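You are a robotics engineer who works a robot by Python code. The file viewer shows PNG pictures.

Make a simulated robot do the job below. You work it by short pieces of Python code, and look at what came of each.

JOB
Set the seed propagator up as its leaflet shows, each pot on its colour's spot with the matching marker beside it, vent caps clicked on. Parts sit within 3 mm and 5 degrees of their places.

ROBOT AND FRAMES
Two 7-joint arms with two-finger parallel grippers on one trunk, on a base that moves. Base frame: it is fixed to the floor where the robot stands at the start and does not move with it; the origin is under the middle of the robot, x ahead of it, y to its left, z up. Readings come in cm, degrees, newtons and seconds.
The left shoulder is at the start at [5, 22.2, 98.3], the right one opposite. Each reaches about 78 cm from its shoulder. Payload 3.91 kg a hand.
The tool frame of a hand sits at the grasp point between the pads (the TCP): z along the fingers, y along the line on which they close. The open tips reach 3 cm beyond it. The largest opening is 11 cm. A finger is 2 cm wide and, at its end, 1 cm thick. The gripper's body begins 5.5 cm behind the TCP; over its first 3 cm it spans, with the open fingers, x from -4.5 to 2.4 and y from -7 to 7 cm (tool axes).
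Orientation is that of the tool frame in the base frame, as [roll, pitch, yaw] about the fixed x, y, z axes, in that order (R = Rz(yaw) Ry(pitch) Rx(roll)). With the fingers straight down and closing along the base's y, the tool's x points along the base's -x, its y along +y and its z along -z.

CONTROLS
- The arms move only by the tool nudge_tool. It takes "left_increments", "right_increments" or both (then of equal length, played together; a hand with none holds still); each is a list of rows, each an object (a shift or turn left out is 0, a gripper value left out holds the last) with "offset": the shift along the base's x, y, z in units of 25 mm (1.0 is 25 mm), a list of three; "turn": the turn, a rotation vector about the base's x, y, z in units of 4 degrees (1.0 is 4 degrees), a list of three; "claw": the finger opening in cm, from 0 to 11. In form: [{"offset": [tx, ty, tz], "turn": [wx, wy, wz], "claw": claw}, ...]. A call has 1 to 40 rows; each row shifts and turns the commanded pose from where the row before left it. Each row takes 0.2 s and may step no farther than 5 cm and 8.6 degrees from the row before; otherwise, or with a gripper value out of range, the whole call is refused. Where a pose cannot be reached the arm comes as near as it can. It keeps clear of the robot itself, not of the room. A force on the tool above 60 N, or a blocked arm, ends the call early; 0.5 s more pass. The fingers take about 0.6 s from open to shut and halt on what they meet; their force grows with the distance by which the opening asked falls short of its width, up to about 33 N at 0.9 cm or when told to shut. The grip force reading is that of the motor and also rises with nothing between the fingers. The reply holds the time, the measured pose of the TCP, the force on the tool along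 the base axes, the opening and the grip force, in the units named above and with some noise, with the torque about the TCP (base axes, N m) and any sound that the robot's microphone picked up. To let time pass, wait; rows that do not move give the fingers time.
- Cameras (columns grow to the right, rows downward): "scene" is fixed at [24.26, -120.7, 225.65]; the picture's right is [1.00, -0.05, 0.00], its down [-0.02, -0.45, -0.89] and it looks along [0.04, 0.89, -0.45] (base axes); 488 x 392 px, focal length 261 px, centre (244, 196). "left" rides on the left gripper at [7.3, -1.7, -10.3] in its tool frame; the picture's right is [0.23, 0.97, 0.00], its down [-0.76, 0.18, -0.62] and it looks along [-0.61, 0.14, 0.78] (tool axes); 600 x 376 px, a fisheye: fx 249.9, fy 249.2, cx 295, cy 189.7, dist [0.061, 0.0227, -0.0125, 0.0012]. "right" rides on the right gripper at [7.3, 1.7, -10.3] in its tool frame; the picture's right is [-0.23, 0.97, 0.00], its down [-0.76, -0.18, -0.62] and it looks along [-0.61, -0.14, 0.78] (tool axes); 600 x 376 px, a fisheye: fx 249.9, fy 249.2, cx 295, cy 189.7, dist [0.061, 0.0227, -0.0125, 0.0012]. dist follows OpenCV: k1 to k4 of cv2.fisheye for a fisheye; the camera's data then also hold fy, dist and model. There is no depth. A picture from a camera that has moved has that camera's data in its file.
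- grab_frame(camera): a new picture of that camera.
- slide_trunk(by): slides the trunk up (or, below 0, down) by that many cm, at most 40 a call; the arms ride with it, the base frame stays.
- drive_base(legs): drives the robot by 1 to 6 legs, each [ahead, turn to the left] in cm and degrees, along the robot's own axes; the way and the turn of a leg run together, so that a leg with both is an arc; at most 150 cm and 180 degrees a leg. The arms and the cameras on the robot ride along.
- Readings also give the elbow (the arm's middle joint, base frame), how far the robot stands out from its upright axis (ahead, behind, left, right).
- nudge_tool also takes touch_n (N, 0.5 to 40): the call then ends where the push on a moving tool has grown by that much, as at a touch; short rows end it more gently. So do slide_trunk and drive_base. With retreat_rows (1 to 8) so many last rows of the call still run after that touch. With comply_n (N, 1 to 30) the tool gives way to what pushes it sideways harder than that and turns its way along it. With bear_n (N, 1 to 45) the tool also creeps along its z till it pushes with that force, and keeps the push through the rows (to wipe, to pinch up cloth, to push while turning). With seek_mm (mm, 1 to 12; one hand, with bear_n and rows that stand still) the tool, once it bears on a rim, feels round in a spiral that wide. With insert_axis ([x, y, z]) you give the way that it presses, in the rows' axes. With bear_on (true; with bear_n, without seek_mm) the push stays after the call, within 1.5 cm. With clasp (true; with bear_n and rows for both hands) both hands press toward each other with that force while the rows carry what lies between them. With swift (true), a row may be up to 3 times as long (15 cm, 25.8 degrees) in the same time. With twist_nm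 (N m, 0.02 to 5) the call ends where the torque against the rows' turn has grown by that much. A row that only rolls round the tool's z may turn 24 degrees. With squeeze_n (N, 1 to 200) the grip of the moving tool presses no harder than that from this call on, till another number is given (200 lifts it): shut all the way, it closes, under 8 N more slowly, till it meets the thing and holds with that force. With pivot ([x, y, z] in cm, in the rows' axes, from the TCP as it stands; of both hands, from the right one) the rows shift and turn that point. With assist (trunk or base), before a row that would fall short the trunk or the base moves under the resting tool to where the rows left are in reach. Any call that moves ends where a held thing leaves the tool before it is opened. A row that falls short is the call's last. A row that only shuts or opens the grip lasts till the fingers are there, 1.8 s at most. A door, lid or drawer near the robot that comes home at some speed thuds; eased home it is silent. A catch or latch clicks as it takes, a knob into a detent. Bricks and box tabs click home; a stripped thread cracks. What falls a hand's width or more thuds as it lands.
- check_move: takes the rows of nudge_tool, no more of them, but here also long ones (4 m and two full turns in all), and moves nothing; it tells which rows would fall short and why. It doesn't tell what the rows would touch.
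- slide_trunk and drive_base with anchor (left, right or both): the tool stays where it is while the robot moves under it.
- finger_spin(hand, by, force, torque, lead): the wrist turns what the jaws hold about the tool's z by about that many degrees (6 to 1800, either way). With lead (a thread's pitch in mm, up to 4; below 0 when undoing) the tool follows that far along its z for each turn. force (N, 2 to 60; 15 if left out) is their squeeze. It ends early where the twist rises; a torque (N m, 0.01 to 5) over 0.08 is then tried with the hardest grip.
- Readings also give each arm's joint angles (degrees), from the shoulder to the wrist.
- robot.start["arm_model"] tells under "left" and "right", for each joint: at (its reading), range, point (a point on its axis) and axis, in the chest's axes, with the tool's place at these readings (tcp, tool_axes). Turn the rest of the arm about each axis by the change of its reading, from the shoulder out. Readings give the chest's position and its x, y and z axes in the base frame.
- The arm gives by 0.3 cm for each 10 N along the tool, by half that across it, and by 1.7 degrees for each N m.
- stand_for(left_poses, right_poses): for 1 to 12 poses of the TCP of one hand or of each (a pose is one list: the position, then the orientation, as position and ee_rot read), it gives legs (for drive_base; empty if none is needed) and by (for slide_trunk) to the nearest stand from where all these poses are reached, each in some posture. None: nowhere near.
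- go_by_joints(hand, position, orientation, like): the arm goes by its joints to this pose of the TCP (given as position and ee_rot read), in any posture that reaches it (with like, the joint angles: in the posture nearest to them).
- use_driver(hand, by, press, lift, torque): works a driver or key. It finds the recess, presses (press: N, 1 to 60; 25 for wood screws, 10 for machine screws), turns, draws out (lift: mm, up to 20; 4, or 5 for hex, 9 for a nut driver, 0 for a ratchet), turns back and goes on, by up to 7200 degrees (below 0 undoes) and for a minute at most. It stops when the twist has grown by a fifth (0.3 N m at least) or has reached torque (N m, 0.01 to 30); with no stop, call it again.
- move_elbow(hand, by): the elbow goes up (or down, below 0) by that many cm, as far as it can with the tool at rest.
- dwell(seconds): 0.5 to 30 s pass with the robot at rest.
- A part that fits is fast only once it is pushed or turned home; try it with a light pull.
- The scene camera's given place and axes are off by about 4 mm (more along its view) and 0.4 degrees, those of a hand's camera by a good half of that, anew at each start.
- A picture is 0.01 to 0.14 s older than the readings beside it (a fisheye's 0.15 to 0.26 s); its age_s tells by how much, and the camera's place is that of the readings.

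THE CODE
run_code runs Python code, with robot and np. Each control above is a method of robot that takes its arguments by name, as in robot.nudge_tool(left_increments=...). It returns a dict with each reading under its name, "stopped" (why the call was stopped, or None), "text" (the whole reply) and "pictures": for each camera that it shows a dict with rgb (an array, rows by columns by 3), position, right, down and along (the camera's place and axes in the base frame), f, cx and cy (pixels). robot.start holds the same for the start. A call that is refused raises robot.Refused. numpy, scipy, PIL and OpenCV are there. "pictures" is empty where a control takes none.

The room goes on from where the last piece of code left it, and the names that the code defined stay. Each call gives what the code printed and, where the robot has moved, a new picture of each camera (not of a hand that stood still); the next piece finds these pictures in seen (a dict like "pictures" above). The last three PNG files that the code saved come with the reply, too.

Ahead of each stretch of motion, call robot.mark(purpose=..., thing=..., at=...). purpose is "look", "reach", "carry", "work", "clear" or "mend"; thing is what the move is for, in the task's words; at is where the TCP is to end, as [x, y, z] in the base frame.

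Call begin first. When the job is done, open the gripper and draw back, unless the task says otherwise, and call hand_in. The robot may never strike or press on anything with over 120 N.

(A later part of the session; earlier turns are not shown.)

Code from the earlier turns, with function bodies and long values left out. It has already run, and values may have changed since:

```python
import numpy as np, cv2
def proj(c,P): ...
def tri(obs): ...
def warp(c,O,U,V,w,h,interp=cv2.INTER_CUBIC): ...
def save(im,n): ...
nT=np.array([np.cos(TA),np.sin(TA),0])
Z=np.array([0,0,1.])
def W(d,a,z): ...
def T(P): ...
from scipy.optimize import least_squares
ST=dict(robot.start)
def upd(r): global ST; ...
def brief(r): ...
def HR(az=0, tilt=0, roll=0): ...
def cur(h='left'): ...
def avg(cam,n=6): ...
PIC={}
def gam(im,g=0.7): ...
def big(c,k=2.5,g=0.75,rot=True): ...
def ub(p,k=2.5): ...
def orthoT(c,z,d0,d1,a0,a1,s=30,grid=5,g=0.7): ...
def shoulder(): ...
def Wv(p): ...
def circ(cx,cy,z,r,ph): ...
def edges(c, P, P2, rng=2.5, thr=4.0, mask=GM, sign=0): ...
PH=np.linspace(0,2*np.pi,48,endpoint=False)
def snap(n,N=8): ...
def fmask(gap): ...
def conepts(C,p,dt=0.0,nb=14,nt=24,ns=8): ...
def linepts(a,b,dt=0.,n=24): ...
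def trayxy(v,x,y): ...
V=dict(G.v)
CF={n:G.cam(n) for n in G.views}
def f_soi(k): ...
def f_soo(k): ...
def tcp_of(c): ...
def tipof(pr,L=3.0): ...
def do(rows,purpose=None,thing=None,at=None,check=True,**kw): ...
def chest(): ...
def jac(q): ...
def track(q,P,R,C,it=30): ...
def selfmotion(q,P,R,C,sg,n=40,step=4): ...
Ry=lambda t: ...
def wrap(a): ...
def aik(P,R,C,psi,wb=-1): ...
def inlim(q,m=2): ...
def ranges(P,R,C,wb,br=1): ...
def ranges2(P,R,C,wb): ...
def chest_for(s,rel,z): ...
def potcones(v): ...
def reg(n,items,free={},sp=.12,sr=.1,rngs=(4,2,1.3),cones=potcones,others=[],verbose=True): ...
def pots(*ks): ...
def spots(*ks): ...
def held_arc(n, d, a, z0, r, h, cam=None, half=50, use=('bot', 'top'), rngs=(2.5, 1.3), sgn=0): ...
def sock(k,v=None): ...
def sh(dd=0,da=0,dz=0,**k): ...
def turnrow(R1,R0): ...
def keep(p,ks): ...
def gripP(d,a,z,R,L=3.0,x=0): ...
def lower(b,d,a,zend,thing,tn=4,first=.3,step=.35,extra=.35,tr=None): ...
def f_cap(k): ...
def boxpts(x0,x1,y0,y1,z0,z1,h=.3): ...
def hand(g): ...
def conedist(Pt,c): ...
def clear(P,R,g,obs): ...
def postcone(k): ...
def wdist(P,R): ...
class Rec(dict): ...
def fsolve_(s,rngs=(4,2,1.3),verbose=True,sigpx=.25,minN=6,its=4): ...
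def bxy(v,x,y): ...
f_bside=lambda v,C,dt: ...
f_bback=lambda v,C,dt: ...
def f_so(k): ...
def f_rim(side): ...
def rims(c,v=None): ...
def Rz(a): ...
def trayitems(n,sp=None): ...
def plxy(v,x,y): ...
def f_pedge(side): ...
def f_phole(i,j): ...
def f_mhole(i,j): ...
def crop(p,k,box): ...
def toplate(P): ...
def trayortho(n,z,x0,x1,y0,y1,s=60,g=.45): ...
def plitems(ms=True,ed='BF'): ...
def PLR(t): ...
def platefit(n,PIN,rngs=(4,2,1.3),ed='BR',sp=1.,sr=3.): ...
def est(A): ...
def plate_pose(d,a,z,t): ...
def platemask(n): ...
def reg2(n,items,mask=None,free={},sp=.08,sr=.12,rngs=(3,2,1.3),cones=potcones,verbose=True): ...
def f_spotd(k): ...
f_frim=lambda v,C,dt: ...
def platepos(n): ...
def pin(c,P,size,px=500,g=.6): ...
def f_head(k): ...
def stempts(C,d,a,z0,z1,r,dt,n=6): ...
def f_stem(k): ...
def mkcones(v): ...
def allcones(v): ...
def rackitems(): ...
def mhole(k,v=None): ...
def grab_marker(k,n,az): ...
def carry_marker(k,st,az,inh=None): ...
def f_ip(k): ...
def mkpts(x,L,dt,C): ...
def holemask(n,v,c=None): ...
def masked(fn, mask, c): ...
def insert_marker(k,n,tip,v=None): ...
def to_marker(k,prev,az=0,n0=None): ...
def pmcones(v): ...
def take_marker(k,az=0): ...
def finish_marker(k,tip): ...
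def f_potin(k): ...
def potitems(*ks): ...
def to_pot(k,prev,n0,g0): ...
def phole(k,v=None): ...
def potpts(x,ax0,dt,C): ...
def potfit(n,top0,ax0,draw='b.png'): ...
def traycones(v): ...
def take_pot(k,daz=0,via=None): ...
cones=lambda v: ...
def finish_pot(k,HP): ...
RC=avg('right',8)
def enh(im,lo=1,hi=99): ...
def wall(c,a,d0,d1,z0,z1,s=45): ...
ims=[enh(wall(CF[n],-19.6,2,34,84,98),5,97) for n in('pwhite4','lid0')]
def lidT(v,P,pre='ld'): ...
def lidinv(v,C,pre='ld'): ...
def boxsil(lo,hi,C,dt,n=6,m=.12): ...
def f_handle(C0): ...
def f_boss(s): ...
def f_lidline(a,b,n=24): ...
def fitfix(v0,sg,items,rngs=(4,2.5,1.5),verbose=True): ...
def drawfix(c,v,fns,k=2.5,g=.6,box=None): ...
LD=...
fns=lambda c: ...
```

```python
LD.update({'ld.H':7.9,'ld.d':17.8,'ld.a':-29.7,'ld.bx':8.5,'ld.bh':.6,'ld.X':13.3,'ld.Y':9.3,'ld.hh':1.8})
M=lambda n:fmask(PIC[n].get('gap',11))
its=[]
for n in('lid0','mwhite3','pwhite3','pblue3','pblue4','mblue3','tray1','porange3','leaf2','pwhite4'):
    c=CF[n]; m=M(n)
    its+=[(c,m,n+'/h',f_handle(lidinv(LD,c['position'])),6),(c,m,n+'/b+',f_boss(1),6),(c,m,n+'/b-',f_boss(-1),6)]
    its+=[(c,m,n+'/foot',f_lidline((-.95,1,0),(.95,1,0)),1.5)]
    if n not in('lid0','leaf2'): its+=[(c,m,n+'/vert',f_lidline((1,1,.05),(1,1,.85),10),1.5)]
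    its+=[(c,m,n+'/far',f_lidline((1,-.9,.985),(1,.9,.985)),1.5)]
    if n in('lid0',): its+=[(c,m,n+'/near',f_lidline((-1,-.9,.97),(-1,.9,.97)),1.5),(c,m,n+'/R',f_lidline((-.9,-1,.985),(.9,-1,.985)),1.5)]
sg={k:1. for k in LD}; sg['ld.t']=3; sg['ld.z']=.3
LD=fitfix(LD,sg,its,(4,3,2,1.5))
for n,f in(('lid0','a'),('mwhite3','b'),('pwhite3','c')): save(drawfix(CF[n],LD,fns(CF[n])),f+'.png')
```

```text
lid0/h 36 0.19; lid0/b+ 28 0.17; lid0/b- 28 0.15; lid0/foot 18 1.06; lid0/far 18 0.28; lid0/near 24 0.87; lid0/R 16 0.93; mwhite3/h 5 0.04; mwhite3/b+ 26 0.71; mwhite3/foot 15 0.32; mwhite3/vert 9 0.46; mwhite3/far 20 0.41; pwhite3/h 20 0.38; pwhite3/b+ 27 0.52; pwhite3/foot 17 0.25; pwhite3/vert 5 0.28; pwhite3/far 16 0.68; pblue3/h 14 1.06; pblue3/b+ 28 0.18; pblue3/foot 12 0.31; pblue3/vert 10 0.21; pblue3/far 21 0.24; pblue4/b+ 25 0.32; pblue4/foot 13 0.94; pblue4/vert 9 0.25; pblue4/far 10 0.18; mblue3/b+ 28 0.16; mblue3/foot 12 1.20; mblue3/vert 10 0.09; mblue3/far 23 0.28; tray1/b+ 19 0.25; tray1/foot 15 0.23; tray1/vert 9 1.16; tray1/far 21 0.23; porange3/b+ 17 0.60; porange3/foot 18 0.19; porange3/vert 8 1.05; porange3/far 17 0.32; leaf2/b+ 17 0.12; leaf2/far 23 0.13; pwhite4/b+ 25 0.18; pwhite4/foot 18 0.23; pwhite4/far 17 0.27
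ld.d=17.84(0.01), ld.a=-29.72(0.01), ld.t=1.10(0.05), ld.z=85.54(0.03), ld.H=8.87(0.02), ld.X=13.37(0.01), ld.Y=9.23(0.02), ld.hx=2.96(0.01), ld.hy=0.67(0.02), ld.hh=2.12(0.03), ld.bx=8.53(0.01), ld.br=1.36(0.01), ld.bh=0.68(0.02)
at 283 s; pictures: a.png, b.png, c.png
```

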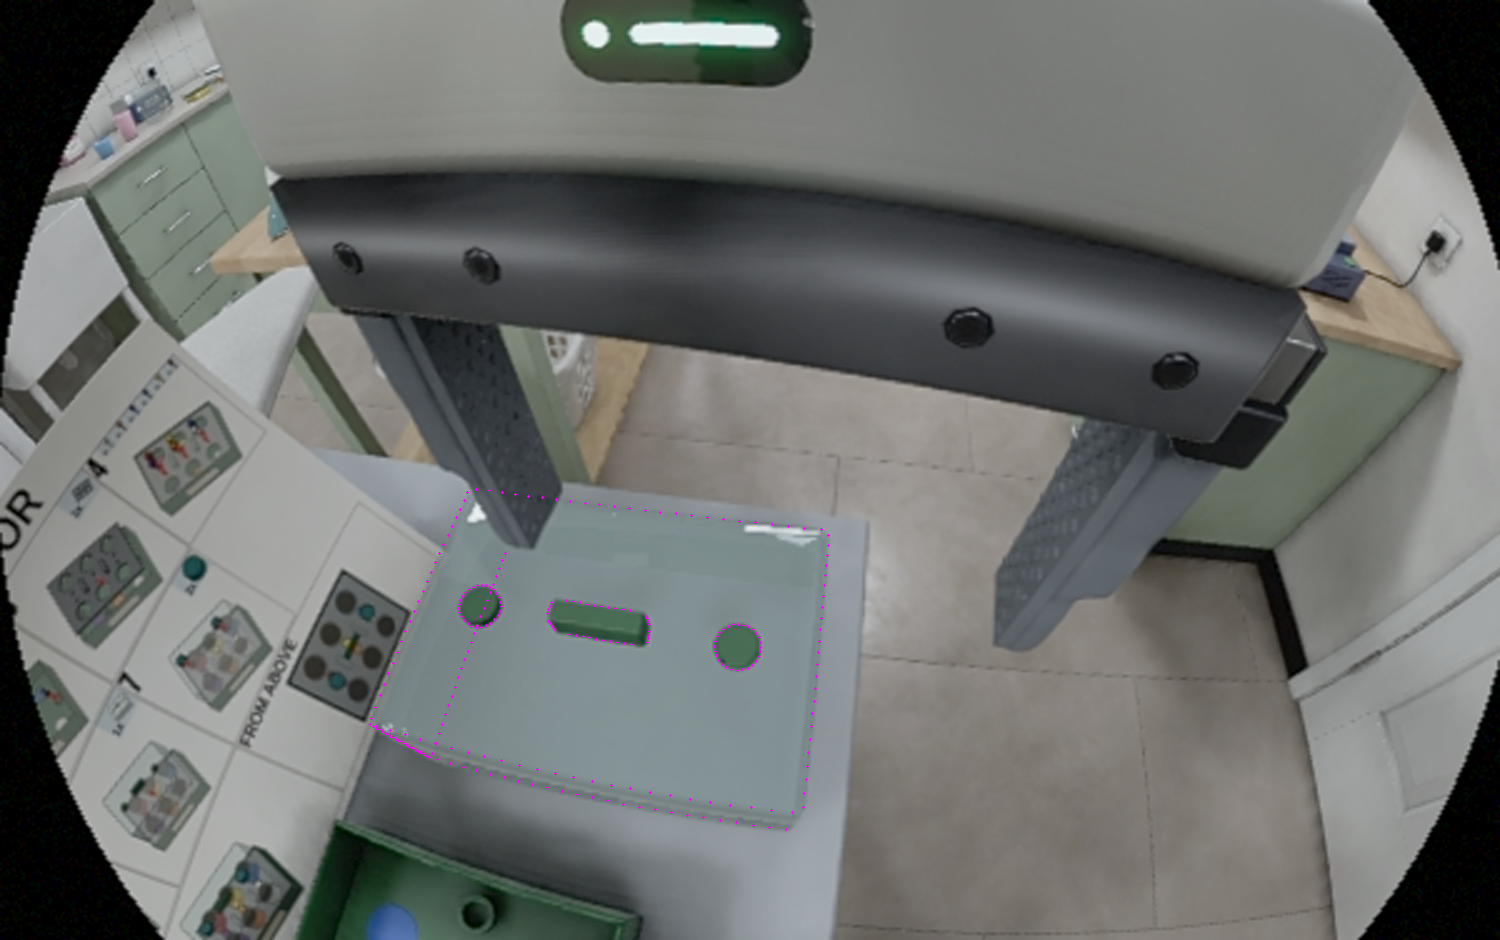

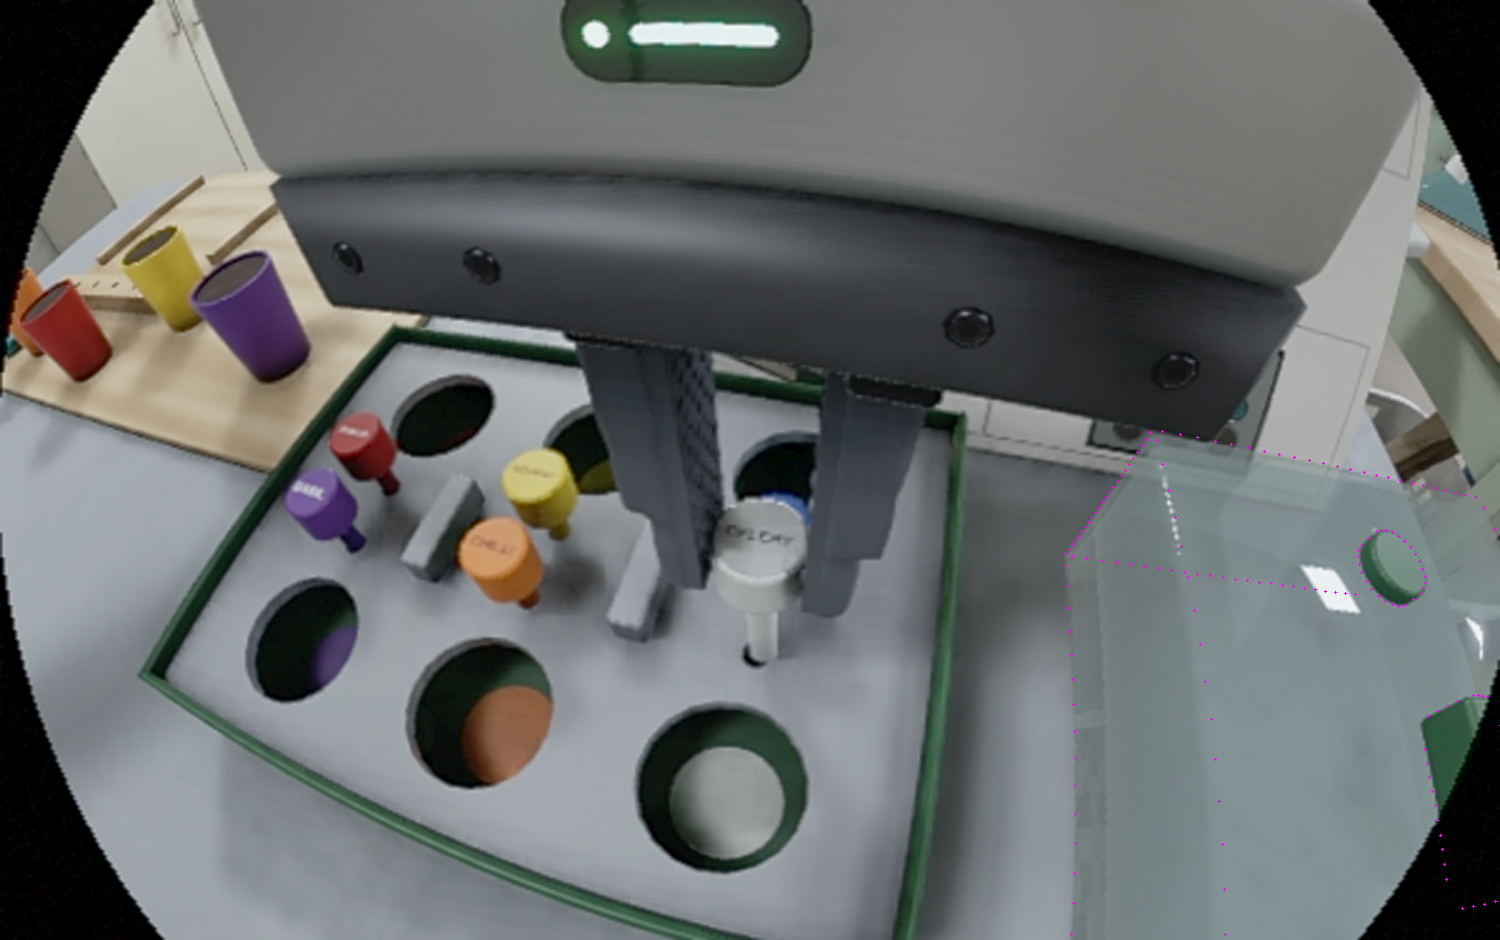

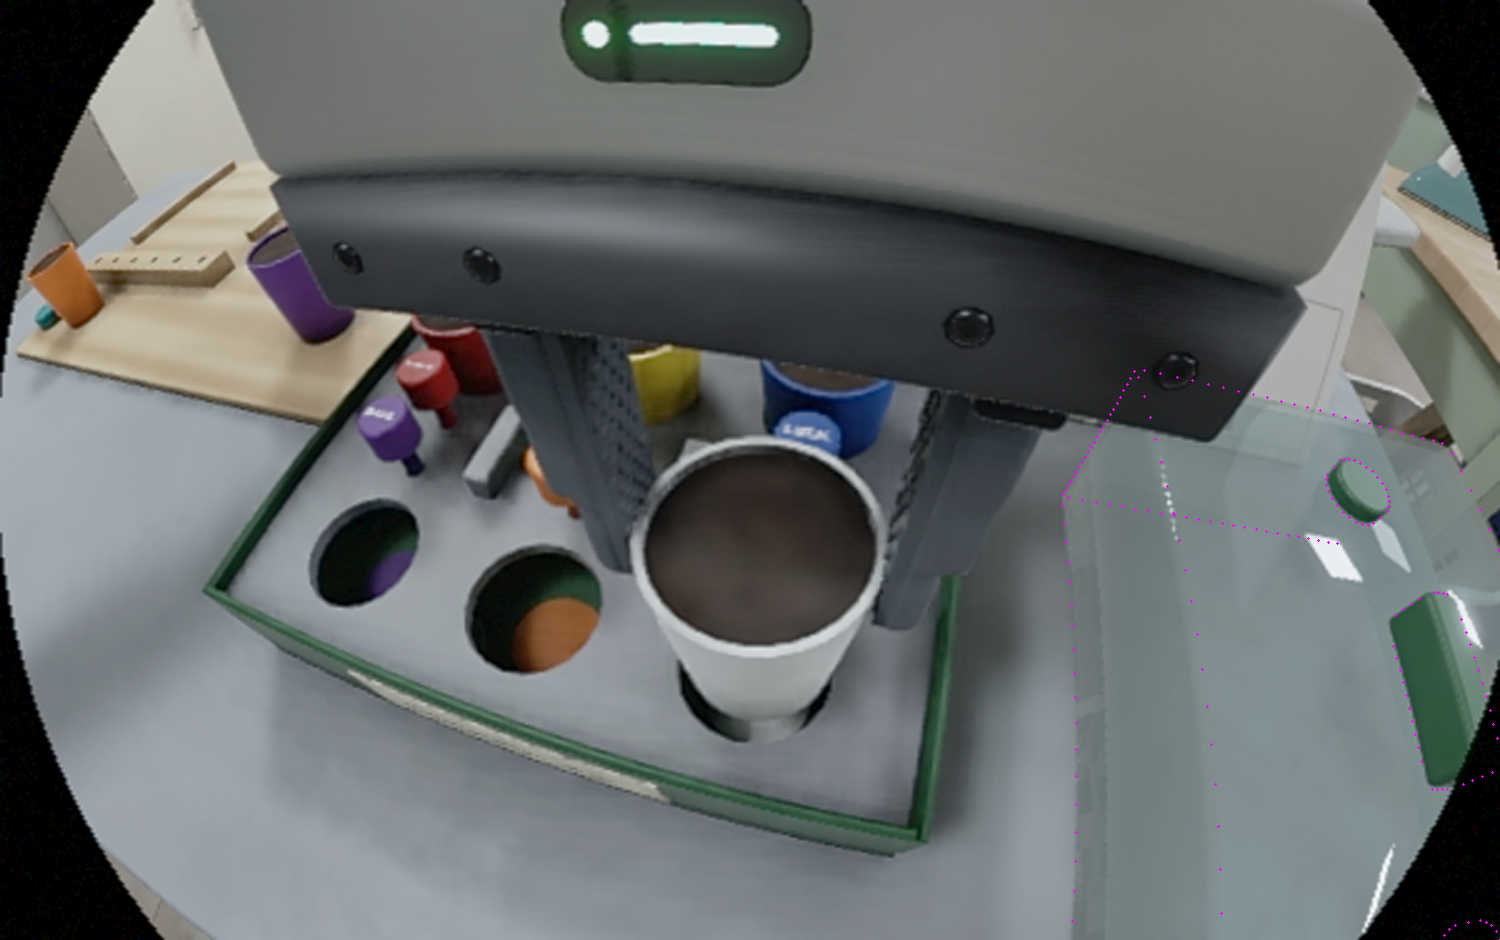

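```python
print([j['range'] for j in robot.start['arm_model']['left']['joints']] if 'joints' in robot.start['arm_model']['left'] else robot.start['arm_model']['left'])
r=robot.grab_frame(camera='scene'); print(r['text'][:1500]); print({k:v for k,v in ST.items() if k not in('pictures','text')})
```

```text
{'at': [-8.09, 130.23, 30.47, 87.91, 131.02, -106.52, 18.26], 'range': [[-66.0, 170.0], [-23.0, 147.0], [-147.0, 147.0], [2.0, 144.0], [-164.0, 164.0], [-115.0, 115.0], [-172.0, 172.0]], 'point': [[5.0, 15.78, 0.0], [5.0, 22.22, 0.0], [5.81, 29.04, 5.71], [9.52, 44.29, 19.55], [18.03, 43.08, 23.44], [35.86, 37.22, 29.03], [35.86, 37.22, 23.53]], 'axis': [[0.0, -1.0, 0.0], [0.9901, 0.0, -0.1407], [-0.0909, -0.7635, -0.6394], [0.4094, 0.5567, -0.7228], [-0.9105, 0.2994, -0.2852], [-0.3122, -0.95, -0.0005], [-0.0009, -0.0002, 1.0]], 'slides': [False, False, False, False, False, False, False], 'tcp': [35.88, 37.22, 10.03], 'tool_axes': [[-1.0, -0.0012, -0.0009], [-0.0012, 1.0, 0.0002], [0.0009, 0.0002, -1.0]]}
taken
{'stopped': "stopped in row 11 (left hand): the force on the tool changed by as much as was asked; the commanded pose now lies on the row's line, as far along as the tool got", 'time': 283.4, 'left_position': [61.61, 10.78, 95.81], 'left_ee_rot': [-179.8, 0.1, -172.5], 'left_contact_force': [0.4, 1.3, 1.4], 'left_ft_torque': [0.02, -0.06, -0.02], 'left_finger_gap': 5.35, 'left_finger_force': 12.4, 'left_joint angles': [97.5, 63.8, -91.1, 108.2, 94.8, -94.1, 107.0], 'left_elbow': [64.28, 39.57, 112.56], 'right_position': [29.06, -2.19, 127.41], 'right_ee_rot': [180.0, 0.0, 125.2], 'right_contact_force': [0.4, -0.2, -0.4], 'right_ft_torque': [0.01, -0.01, -0.01], 'right_finger_gap': 11.01, 'right_finger_force': 0.0, 'right_joint angles': [143.3, 15.7, -93.5, 74.4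, -41.3, 112.4, -112.8], 'right_elbow': [3.38, -6.57, 133.92], 'trunk travel left (down, up)': [-34.8, 13.5], 'robot x, y, heading': [13.52, 28.37, -55.0], 'stands out': [47.8, 29.3, 54.3, 34.6], 'chest position': [13.5, 28.23, 110.58], 'chest axes': [[0.5754, -0.8179, 0.0001], [0.8179, 0.5754, 0.0], [-0.0001, 0.0001, 1.0]], 'arm_model': {'left': {'at': [-8.09, 130.23, 30.47, 87.91, 131.02, -106.52, 18.26], 'range': [[-66.0, 170.0], [-23.0, 147.0], [-147.0, 147.0], [2.0, 144.0], [-164.0, 164.0], [-115.0, 115.0], [-172.0, 172.0]], 'point': [[5.0, 15.78, 0.0], [5.0, 22.22, 0.0], [5.81, 29.04, 5.71], [9.52, 44.29, 19.55], [18.03, 43.08, 23.44], [35.86, 37.22, 29.03], [35.86, 37.22, 23.53]], 'axis': [[0.0, -1.0, 0.0], [0.9901, 0.0, -0.1407], [-0.0909, -0.7635, -0.6394], [0.4094, 0.5567, -0.7228], [-0.9105, 0.2994, -0.2852], [-0.3122, -0.95, -0.0005], [-0.0009, -0.0002, 1.0]], 'slides': [False, False, False, False, False, False, False], 'tcp': [35.88, 37.22, 10.03], 'tool_axes': [[-1.0, -0.0012, -0.0009], [-0.0012, 1.0, 0.0002], [0.0009, 0.0002, -1.0]]}, 'right': {'at': [140.04, 15.39, -87.95, 73.58, -44.52, 115.16, -110.13], 'range': [[-66.0, 170.0], [-23.0, 147.0], [-147.0, 147.0], [2.0, 144.0], [-164.0, 164.0], [-115.0, 115.0], [-172.0, 172.0]], 'point': [[5.0, -15.78, 0.0], [5.0, -22.22, 0.0], [10.53, -24.59, 6.6], [23.71, -28.2, 22.45], [27.7, -21.42, 27.66], [33.81, -4.79, 36.0], [33.81, -4.79, 30.5]], 'axis': [[0.0, -1.0, 0.0], [0.7665, 0.0, -0.6422], [0.6192, -0.2654, 0.739], [-0.7721, -0.0345, 0.6346], [0.3121, 0.8492, 0.4259], [-0.9386, 0.3449, 0.0002], [0.0001, 0.0008, -1.0]], 'slides': [False, False, False, False, False, False, False], 'tcp': [33.81, -4.78, 17.0], 'tool_axes': [[-1.0, 0.0007, -0.0001], [0.0007, 1.0, 0.0008], [0.0001, 0.0008, -1.0]]}}, 'cut short':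 'leg 1', 'stops so far': 1, 'stopped in leg 1': "the robot was blocked (the scanner: something stands in the base's way); the commanded pose is now the measured one", "left joints allow a turn about the tool's z of": [280.0, -60.0], 'left_mean force': [0.22, 0.18, -1.16], 'right_mean force': [-0.55, -0.46, -0.06], 'stopped in row 6 (left hand)': "the force on the tool changed by as much as was asked; the commanded pose now lies on the row's line, as far along as the tool got", 'stopped in row 7 (left hand)': "the force on the tool changed by as much as was asked; the commanded pose now lies on the row's line, as far along as the tool got", 'stopped in row 9 (left hand)': "the force on the tool changed by as much as was asked; the commanded pose now lies on the row's line, as far along as the tool got", 'stopped in row 11 (left hand)': "the force on the tool changed by as much as was asked; the commanded pose now lies on the row's line, as far along as the tool got", 'stopped in row 12 (left hand)': "the force on the tool changed by as much as was asked; the commanded pose now lies on the row's line, as far along as the tool got"}
at 283 s; pictures: none, as the robot has not moved
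```

```python
for n in('lid0','leaf1','leaf2','tray1','b0','pl2'): print(n,np.round(T(PIC[n]['position']),1))
for zc in(110.6,116):
  C=chest_for(19.2,-89.5,zc); print('trunk',zc)
  for nm,(d,a,z,az) in {'anchor':(21,1,105,0),'hover':(17.8,-29.7,102,1),'grip':(17.8,-29.7,97.7,1),'lift':(17.8,-27,108,0),'mid':(20,-14,108.3,-45),'over':(23.3,.4,108,-91),'down':(23.3,.4,102.6,-91)}.items():
    P=W(d,a,z);R=HR(az,0); s=aik(P,R,C,90,-1); print(' ',nm,ranges2(P,R,C,-1),None if s is None else np.round(s[1]))
S=avg('scene',4); k=4; im=cv2.resize(gam(S['rgb'],.7),None,fx=k,fy=k,interpolation=cv2.INTER_CUBIC)
for d,a in((17.8,-29.7),(20,-14),(23.3,.4)):
    for z in np.arange(96,137,2.):
        for dd in(-6,6):
            u=proj(S,W(d+dd,a,z)[None])[0]; cv2.circle(im,(int(u[0]*k+1.5),int(u[1]*k+1.5)),2,(255,0,255),-1)
save(im[400:1560,700:1800].copy(),'a.png')
```

```text
lid0 [  5.8 -15.9 130.4]
leaf1 [ 17.  -14.2 112.9]
leaf2 [ 15.9 -13.2 110.8]
tray1 [ 14.    1.3 115.2]
b0 [ 14.9  29.8 115.2]
pl2 [ 12.2  -0.8 103.6]
trunk 110.6
  anchor .....######... [  61.  116.  -44.  116.  110. -101.   96.]
  hover ....####ooooo. [ -75.  132.   83.   49.   95. -100.   91.]
  grip ....###ooooooo [-81. 130.  86.  52.  93. -96.  93.]
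  lift ....#####oo... [ -65.  129.   78.   54.   98. -106.   92.]
  mid ....#######... [ -26.  108.   43.   88.  106. -105.   55.]
  over .....######... [  53.  116.  -35.  108.  112. -104.    0.]
  down ....#######... [ 65. 114. -52. 113. 105. -99.   1.]
trunk 116
  anchor ....#######... [ 72. 115. -62. 120. 102. -97.  97.]
  hover ....##oooooooo [-83. 130.  87.  53.  92. -95.  93.]
  grip ...##ooooooooo [-89. 129.  90.  54.  90. -91.  93.]
  lift ....#####ooo.. [ -72.  125.   81.   60.   96. -100.   95.]
  mid ...#######o... [ -32.  102.   44.   93.  101. -100.   56.]
  over ....#######... [ 65. 114. -52. 113. 105. -99.   1.]
  down ...#########.. [ 77. 113. -70. 116.  98. -95.   2.]
at 283 s; pictures: a.png
```

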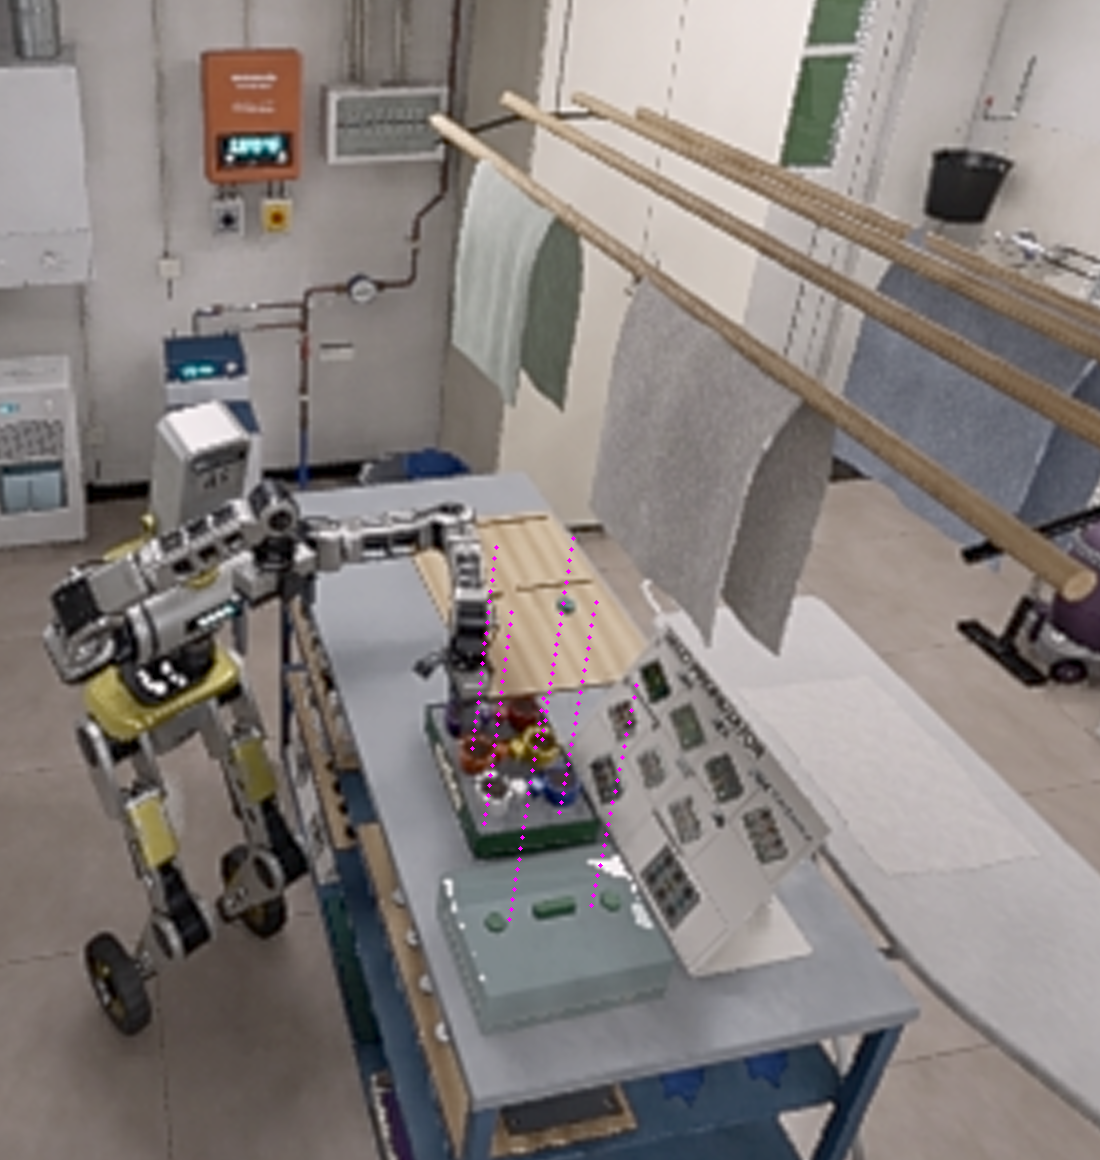

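```python
do([{'claw':6.1}],'clear','purple pot',cur()[0])
robot.mark(purpose='clear',thing='purple pot',at=[round(float(x),1) for x in cur()[0]+8.5*Z])
r=upd(robot.slide_trunk(by=8.5)); brief(r); print(r['chest position'])
A=snap('pots',10); save(big(A,2.5,.6),'a.png')
```

```text
t 284.0 stop None | T [17.86  8.52 95.8 ] rot [-179.7, 0.5, -172.5] F [0.7, 0.3, 0.1] gap 6.15 0.1 | q [97.6, 63.8, -91.1, 108.5, 94.4, -94.2, 107.3] elb [ 24.  37. 113.]
t 285.6 stop None | T [ 17.84   8.62 104.36] rot [-179.7, 0.5, -172.5] F [-0.4, 0.0, -0.1] gap 6.15 0.1 | q [97.7, 63.7, -91.3, 108.5, 94.4, -94.1, 107.3] elb [ 24.  37. 121.]
[13.59, 28.06, 119.11]
at 286 s; pictures: scene, right, left, a.png
```

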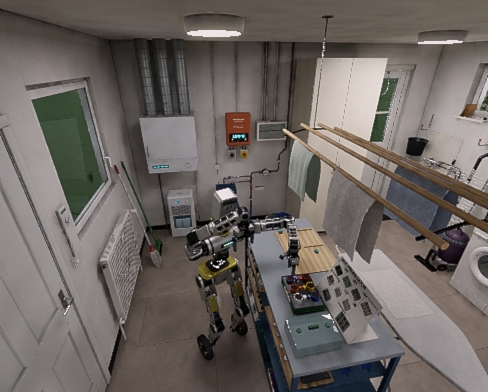

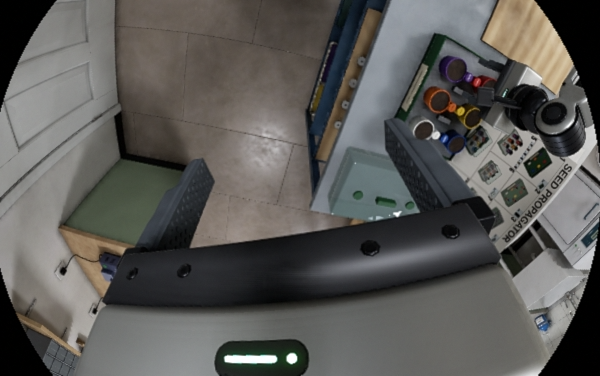

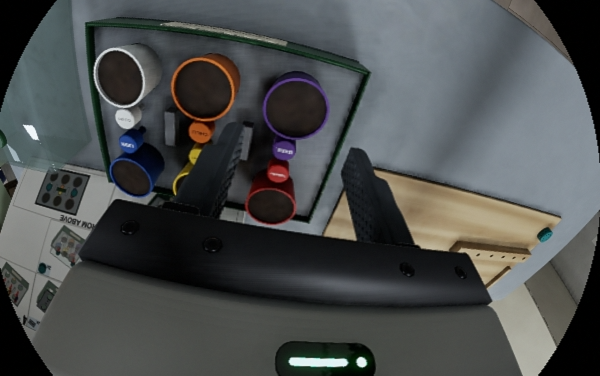

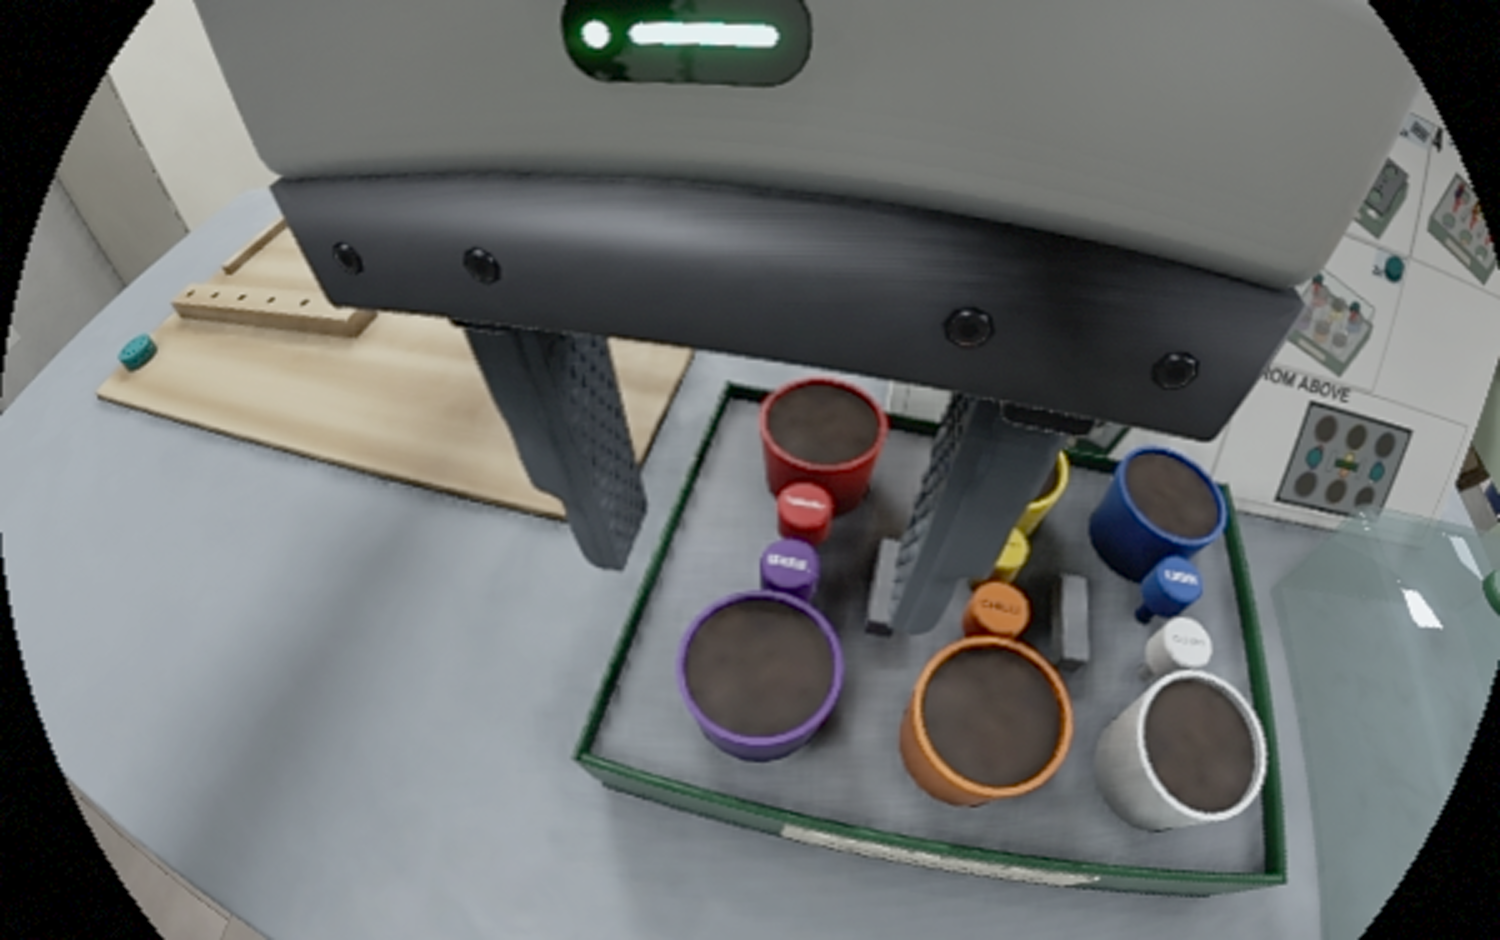

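```python
COL=['red','yellow','blue','purple','orange','white']
def f_tin(k): return lambda v,C,dt: circ(v['t'+k+'.d'],v['t'+k+'.a'],v['t'+k+'.z'],v['t.ri'],PH[::2]+dt)
def f_tout(k):
    def f(v,C,dt):
        Ct=T(C); d,a=v['t'+k+'.d'],v['t'+k+'.a']; pc=np.arctan2(Ct[1]-a,Ct[0]-d); u=(np.arange(14)+.5)/14
        return circ(d,a,v['t'+k+'.z'],v['t.r'],pc+np.pi+(u-.5)*np.pi*.95+dt)
    return f
def f_mtop(k):
    def f(v,C,dt):
        Ct=T(C); d,a=v['tm'+k+'.d'],v['tm'+k+'.a']; return conepts(C,(d,a,v['tm'+k+'.z']-v['mk.hh'],v['mk.r'],v['tm'+k+'.z'],v['mk.r']+1e-4),dt,8,12,2)
    return f
for k in COL:
    V['t'+k+'.d'],V['t'+k+'.a']=phole(k); V['t'+k+'.z']=94.35; V['tm'+k+'.d'],V['tm'+k+'.a']=mhole(k); V['tm'+k+'.z']=93.95
V['t.r']=2.75; V['t.ri']=2.5
def allcones(v):
    o={'t'+k:(v['t'+k+'.d'],v['t'+k+'.a'],V['pl.z'],2.45,v['t'+k+'.z'],2.76) for k in COL}
    o.update({'tm'+k:(v['tm'+k+'.d'],v['tm'+k+'.a'],92.4,1.08,93.95,1.09) for k in COL}); return o
def topitems(ks=COL,mk=True): return [it for k in ks for it in [('t'+k+':in',f_tin(k)),('t'+k,f_tout(k))]+([('tm'+k,f_mtop(k))] if mk else [])]
fr={}
for k in COL:
    fr.update({'t'+k+'.d':(None,.1),'t'+k+'.a':(None,.1),'t'+k+'.z':(None,.3),'tm'+k+'.d':(None,.15),'tm'+k+'.a':(None,.15),'tm'+k+'.z':(None,.3)})
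fr.update({'t.r':(None,.05),'t.ri':(None,.1)})
p=reg2('pots',topitems()+rims(PIC['pots']),cones=allcones,free=fr,rngs=(2.5,1.5,1.2),sp=.1); save(p.draw('pots',2.5),'a.png')
for k in COL: print(k,'pot',np.round(np.array([p.v['t'+k+'.d'],p.v['t'+k+'.a']])-phole(k),2),round(p.v['t'+k+'.z'],2),'marker',np.round(np.array([p.v['tm'+k+'.d'],p.v['tm'+k+'.a']])-mhole(k),2),round(p.v['tm'+k+'.z'],2))
```

```text
pots/tred:in 17 0.08; pots/tmred 19 0.11; pots/tblue:in 17 0.79; pots/tblue 9 0.08; pots/tmblue 20 0.13; pots/tpurple:in 24 0.09; pots/tpurple 10 0.08; pots/tmpurple 17 0.12; pots/torange:in 24 0.07; pots/torange 14 0.10; pots/tmorange 10 0.06; pots/twhite:in 24 0.05; pots/twhite 14 0.11; pots/tmwhite 19 0.07; pots/rimL 24 0.35; pots/rimR 24 0.07
view adj [-0.04  0.01  0.09  0.1  -0.02  0.04] sd [0.05 0.05 0.03 0.09 0.09 0.08]
tred.d=29.14(0.08), tred.a=8.39(0.03), tred.z=94.50(0.11), tmred.d=24.91(0.11), tmred.a=8.38(0.03), tmred.z=93.91(0.15), tyellow.d=28.95(0.10), tyellow.a=0.27(0.10), tyellow.z=94.35(0.30), tmyellow.d=24.75(0.15), tmyellow.a=0.35(0.15), tmyellow.z=93.95(0.30), tblue.d=28.81(0.07), tblue.a=-7.76(0.06), tblue.z=94.35(0.08), tmblue.d=24.65(0.09), tmblue.a=-7.65(0.08), tmblue.z=93.93(0.12), tpurple.d=17.87(0.05), tpurple.a=8.57(0.02), tpurple.z=94.44(0.10), tmpurple.d=22.08(0.11), tmpurple.a=8.43(0.03), tmpurple.z=94.02(0.17), torange.d=17.74(0.04), torange.a=0.57(0.03), torange.z=94.36(0.09), tmorange.d=21.96(0.09), tmorange.a=0.38(0.05), tmorange.z=93.91(0.15), twhite.d=17.63(0.05), twhite.a=-7.48(0.06), twhite.z=94.33(0.09), tmwhite.d=21.80(0.08), tmwhite.a=-7.56(0.08), tmwhite.z=93.90(0.12), t.r=2.77(0.01), t.ri=2.53(0.01)
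red pot [0.04 0.12] 94.5 marker [0.01 0.04] 93.91
yellow pot [0. 0.] 94.35 marker [0. 0.] 93.95
blue pot [ 0.01 -0.03] 94.35 marker [0.05 0.01] 93.93
purple pot [-0.03  0.1 ] 94.44 marker [-0.02  0.04] 94.02
orange pot [-0.01  0.1 ] 94.36 marker [ 0.01 -0.02] 93.91
white pot [0.02 0.04] 94.33 marker [-0.01  0.04] 93.9
at 286 s; pictures: a.png
```

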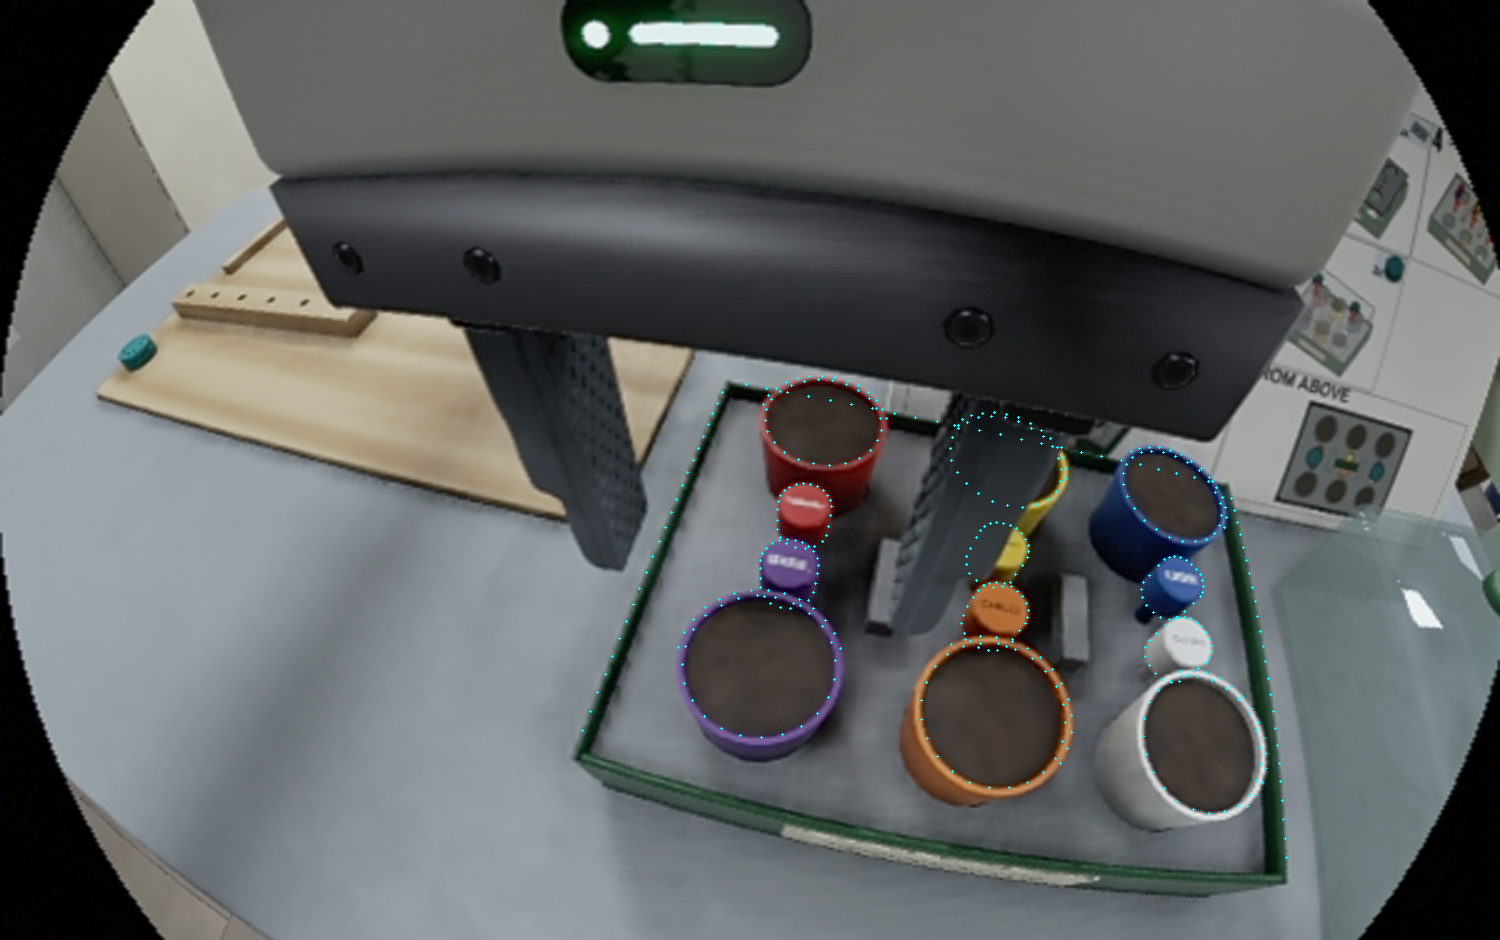

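```python
keep(p,fr)
b0=np.array([*ST['robot x, y, heading'][:2],0]); h1=np.radians(ST['robot x, y, heading'][2]-27); at=b0+Rz(-27)@(cur()[0]-b0)+8*np.array([np.cos(h1),np.sin(h1),0])
robot.mark(purpose='reach',thing='lid',at=[round(float(x),1) for x in at])
r=upd(robot.drive_base(legs=[[0,-27],[8,0]])); brief(r); print(r['robot x, y, heading'],T(shoulder()))
A=snap('lidA',8); save(big(A,2.5,.6),'a.png')
```

```text
t 288.6 stop None | T [  2.18 -17.72 104.39] rot [-179.8, 0.5, 160.4] F [-0.6, -0.8, 0.1] gap 6.15 0.2 | q [97.7, 63.5, -91.2, 108.3, 94.5, -94.3, 107.3] elb [ 21.   5. 121.]
[14.92, 20.37, -81.9] [ -5.33496442  19.06012166 119.03      ]
at 289 s; pictures: scene, right, left, a.png
```

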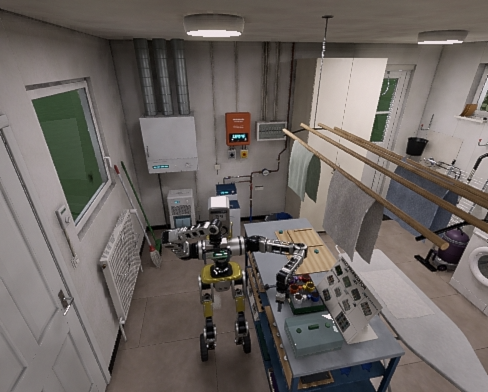

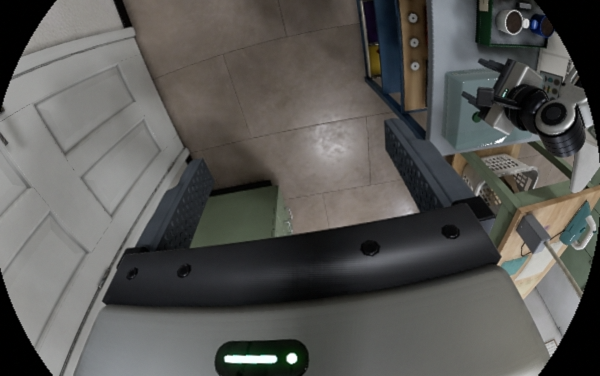

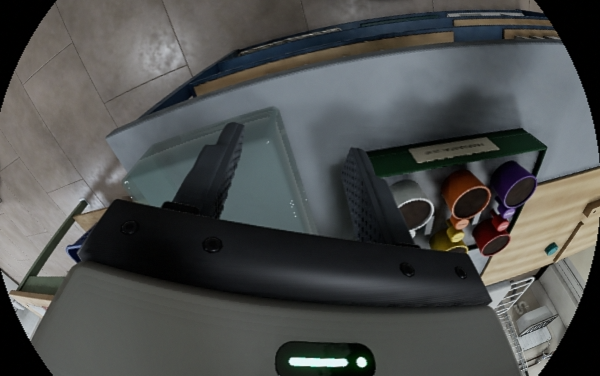

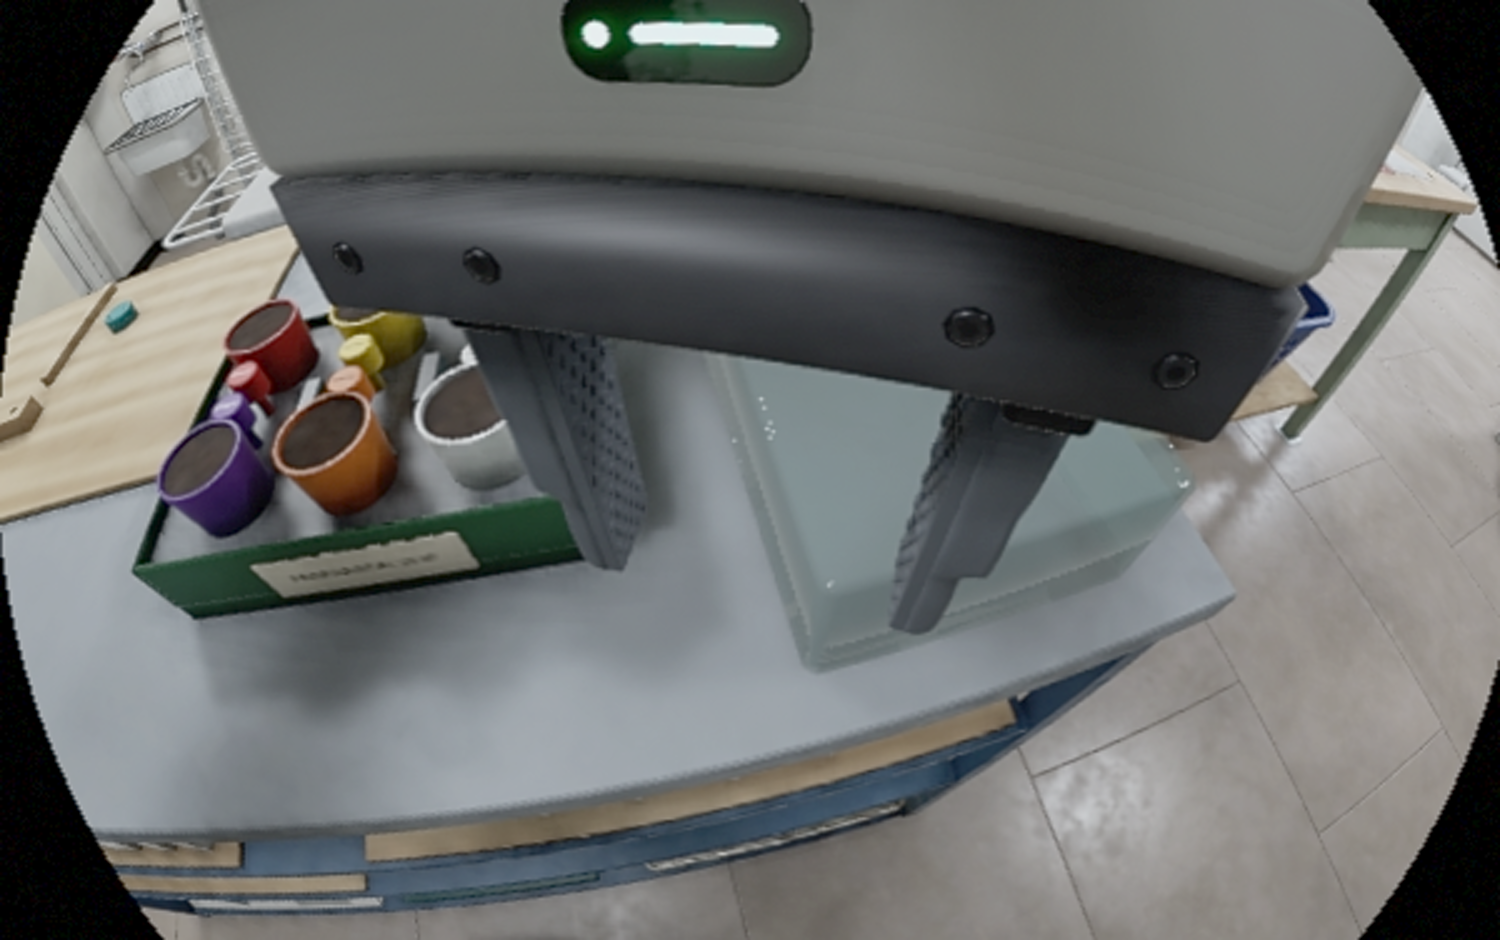

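```python
def f_trfoot(v,C,dt):
    X,Y=v['tr.X'],v['tr.Y']; return linepts([*trayxy(v,-X,-Y+3),v['tb.z']],[*trayxy(v,-X,Y-.5),v['tb.z']],dt)
V['tb.z']=85.6
p=reg2('lidA',topitems()+[('cap1',f_cap('cap1')),('foot',f_trfoot)]+rims(PIC['lidA']),cones=allcones,free={'tb.z':(None,.5)},rngs=(4,2.5,1.5,1.2),sp=.3,sr=.25); save(p.draw('lidA',2.5),'a.png')
print(T(tcp_of(CF['lidA'])[0])-T(cur()[0]))
save(drawfix(CF['lidA'],LD,[f_lidline(a,b) for a,b in [((-1,1,0),(1,1,0)),((-1,1,0),(-1,-1,0)),((-1,1,0),(-1,1,1)),((-1,-1,0),(-1,-1,1)),((-1,-1,1),(1,-1,1))]],k=4,box=(90,70,330,250)),'b.png')
```

```text
lidA/tred:in 20 0.14; lidA/tred 12 0.74; lidA/tmred 19 0.35; lidA/tmyellow 19 0.19; lidA/tpurple:in 24 0.30; lidA/tpurple 12 0.63; lidA/tmpurple 16 0.12; lidA/torange:in 24 0.15; lidA/torange 11 0.69; lidA/tmorange 15 0.17; lidA/twhite:in 12 0.28; lidA/cap1 30 0.15; lidA/foot 24 0.17; lidA/rimL 16 0.20
view adj [-0.2  -0.29  0.04  0.19  0.02 -0.05] sd [0.06 0.04 0.06 0.06 0.08 0.04]
tb.z=85.29(0.05)
[-0.23704962 -0.25138711 -0.05335948]
at 289 s; pictures: a.png, b.png
```

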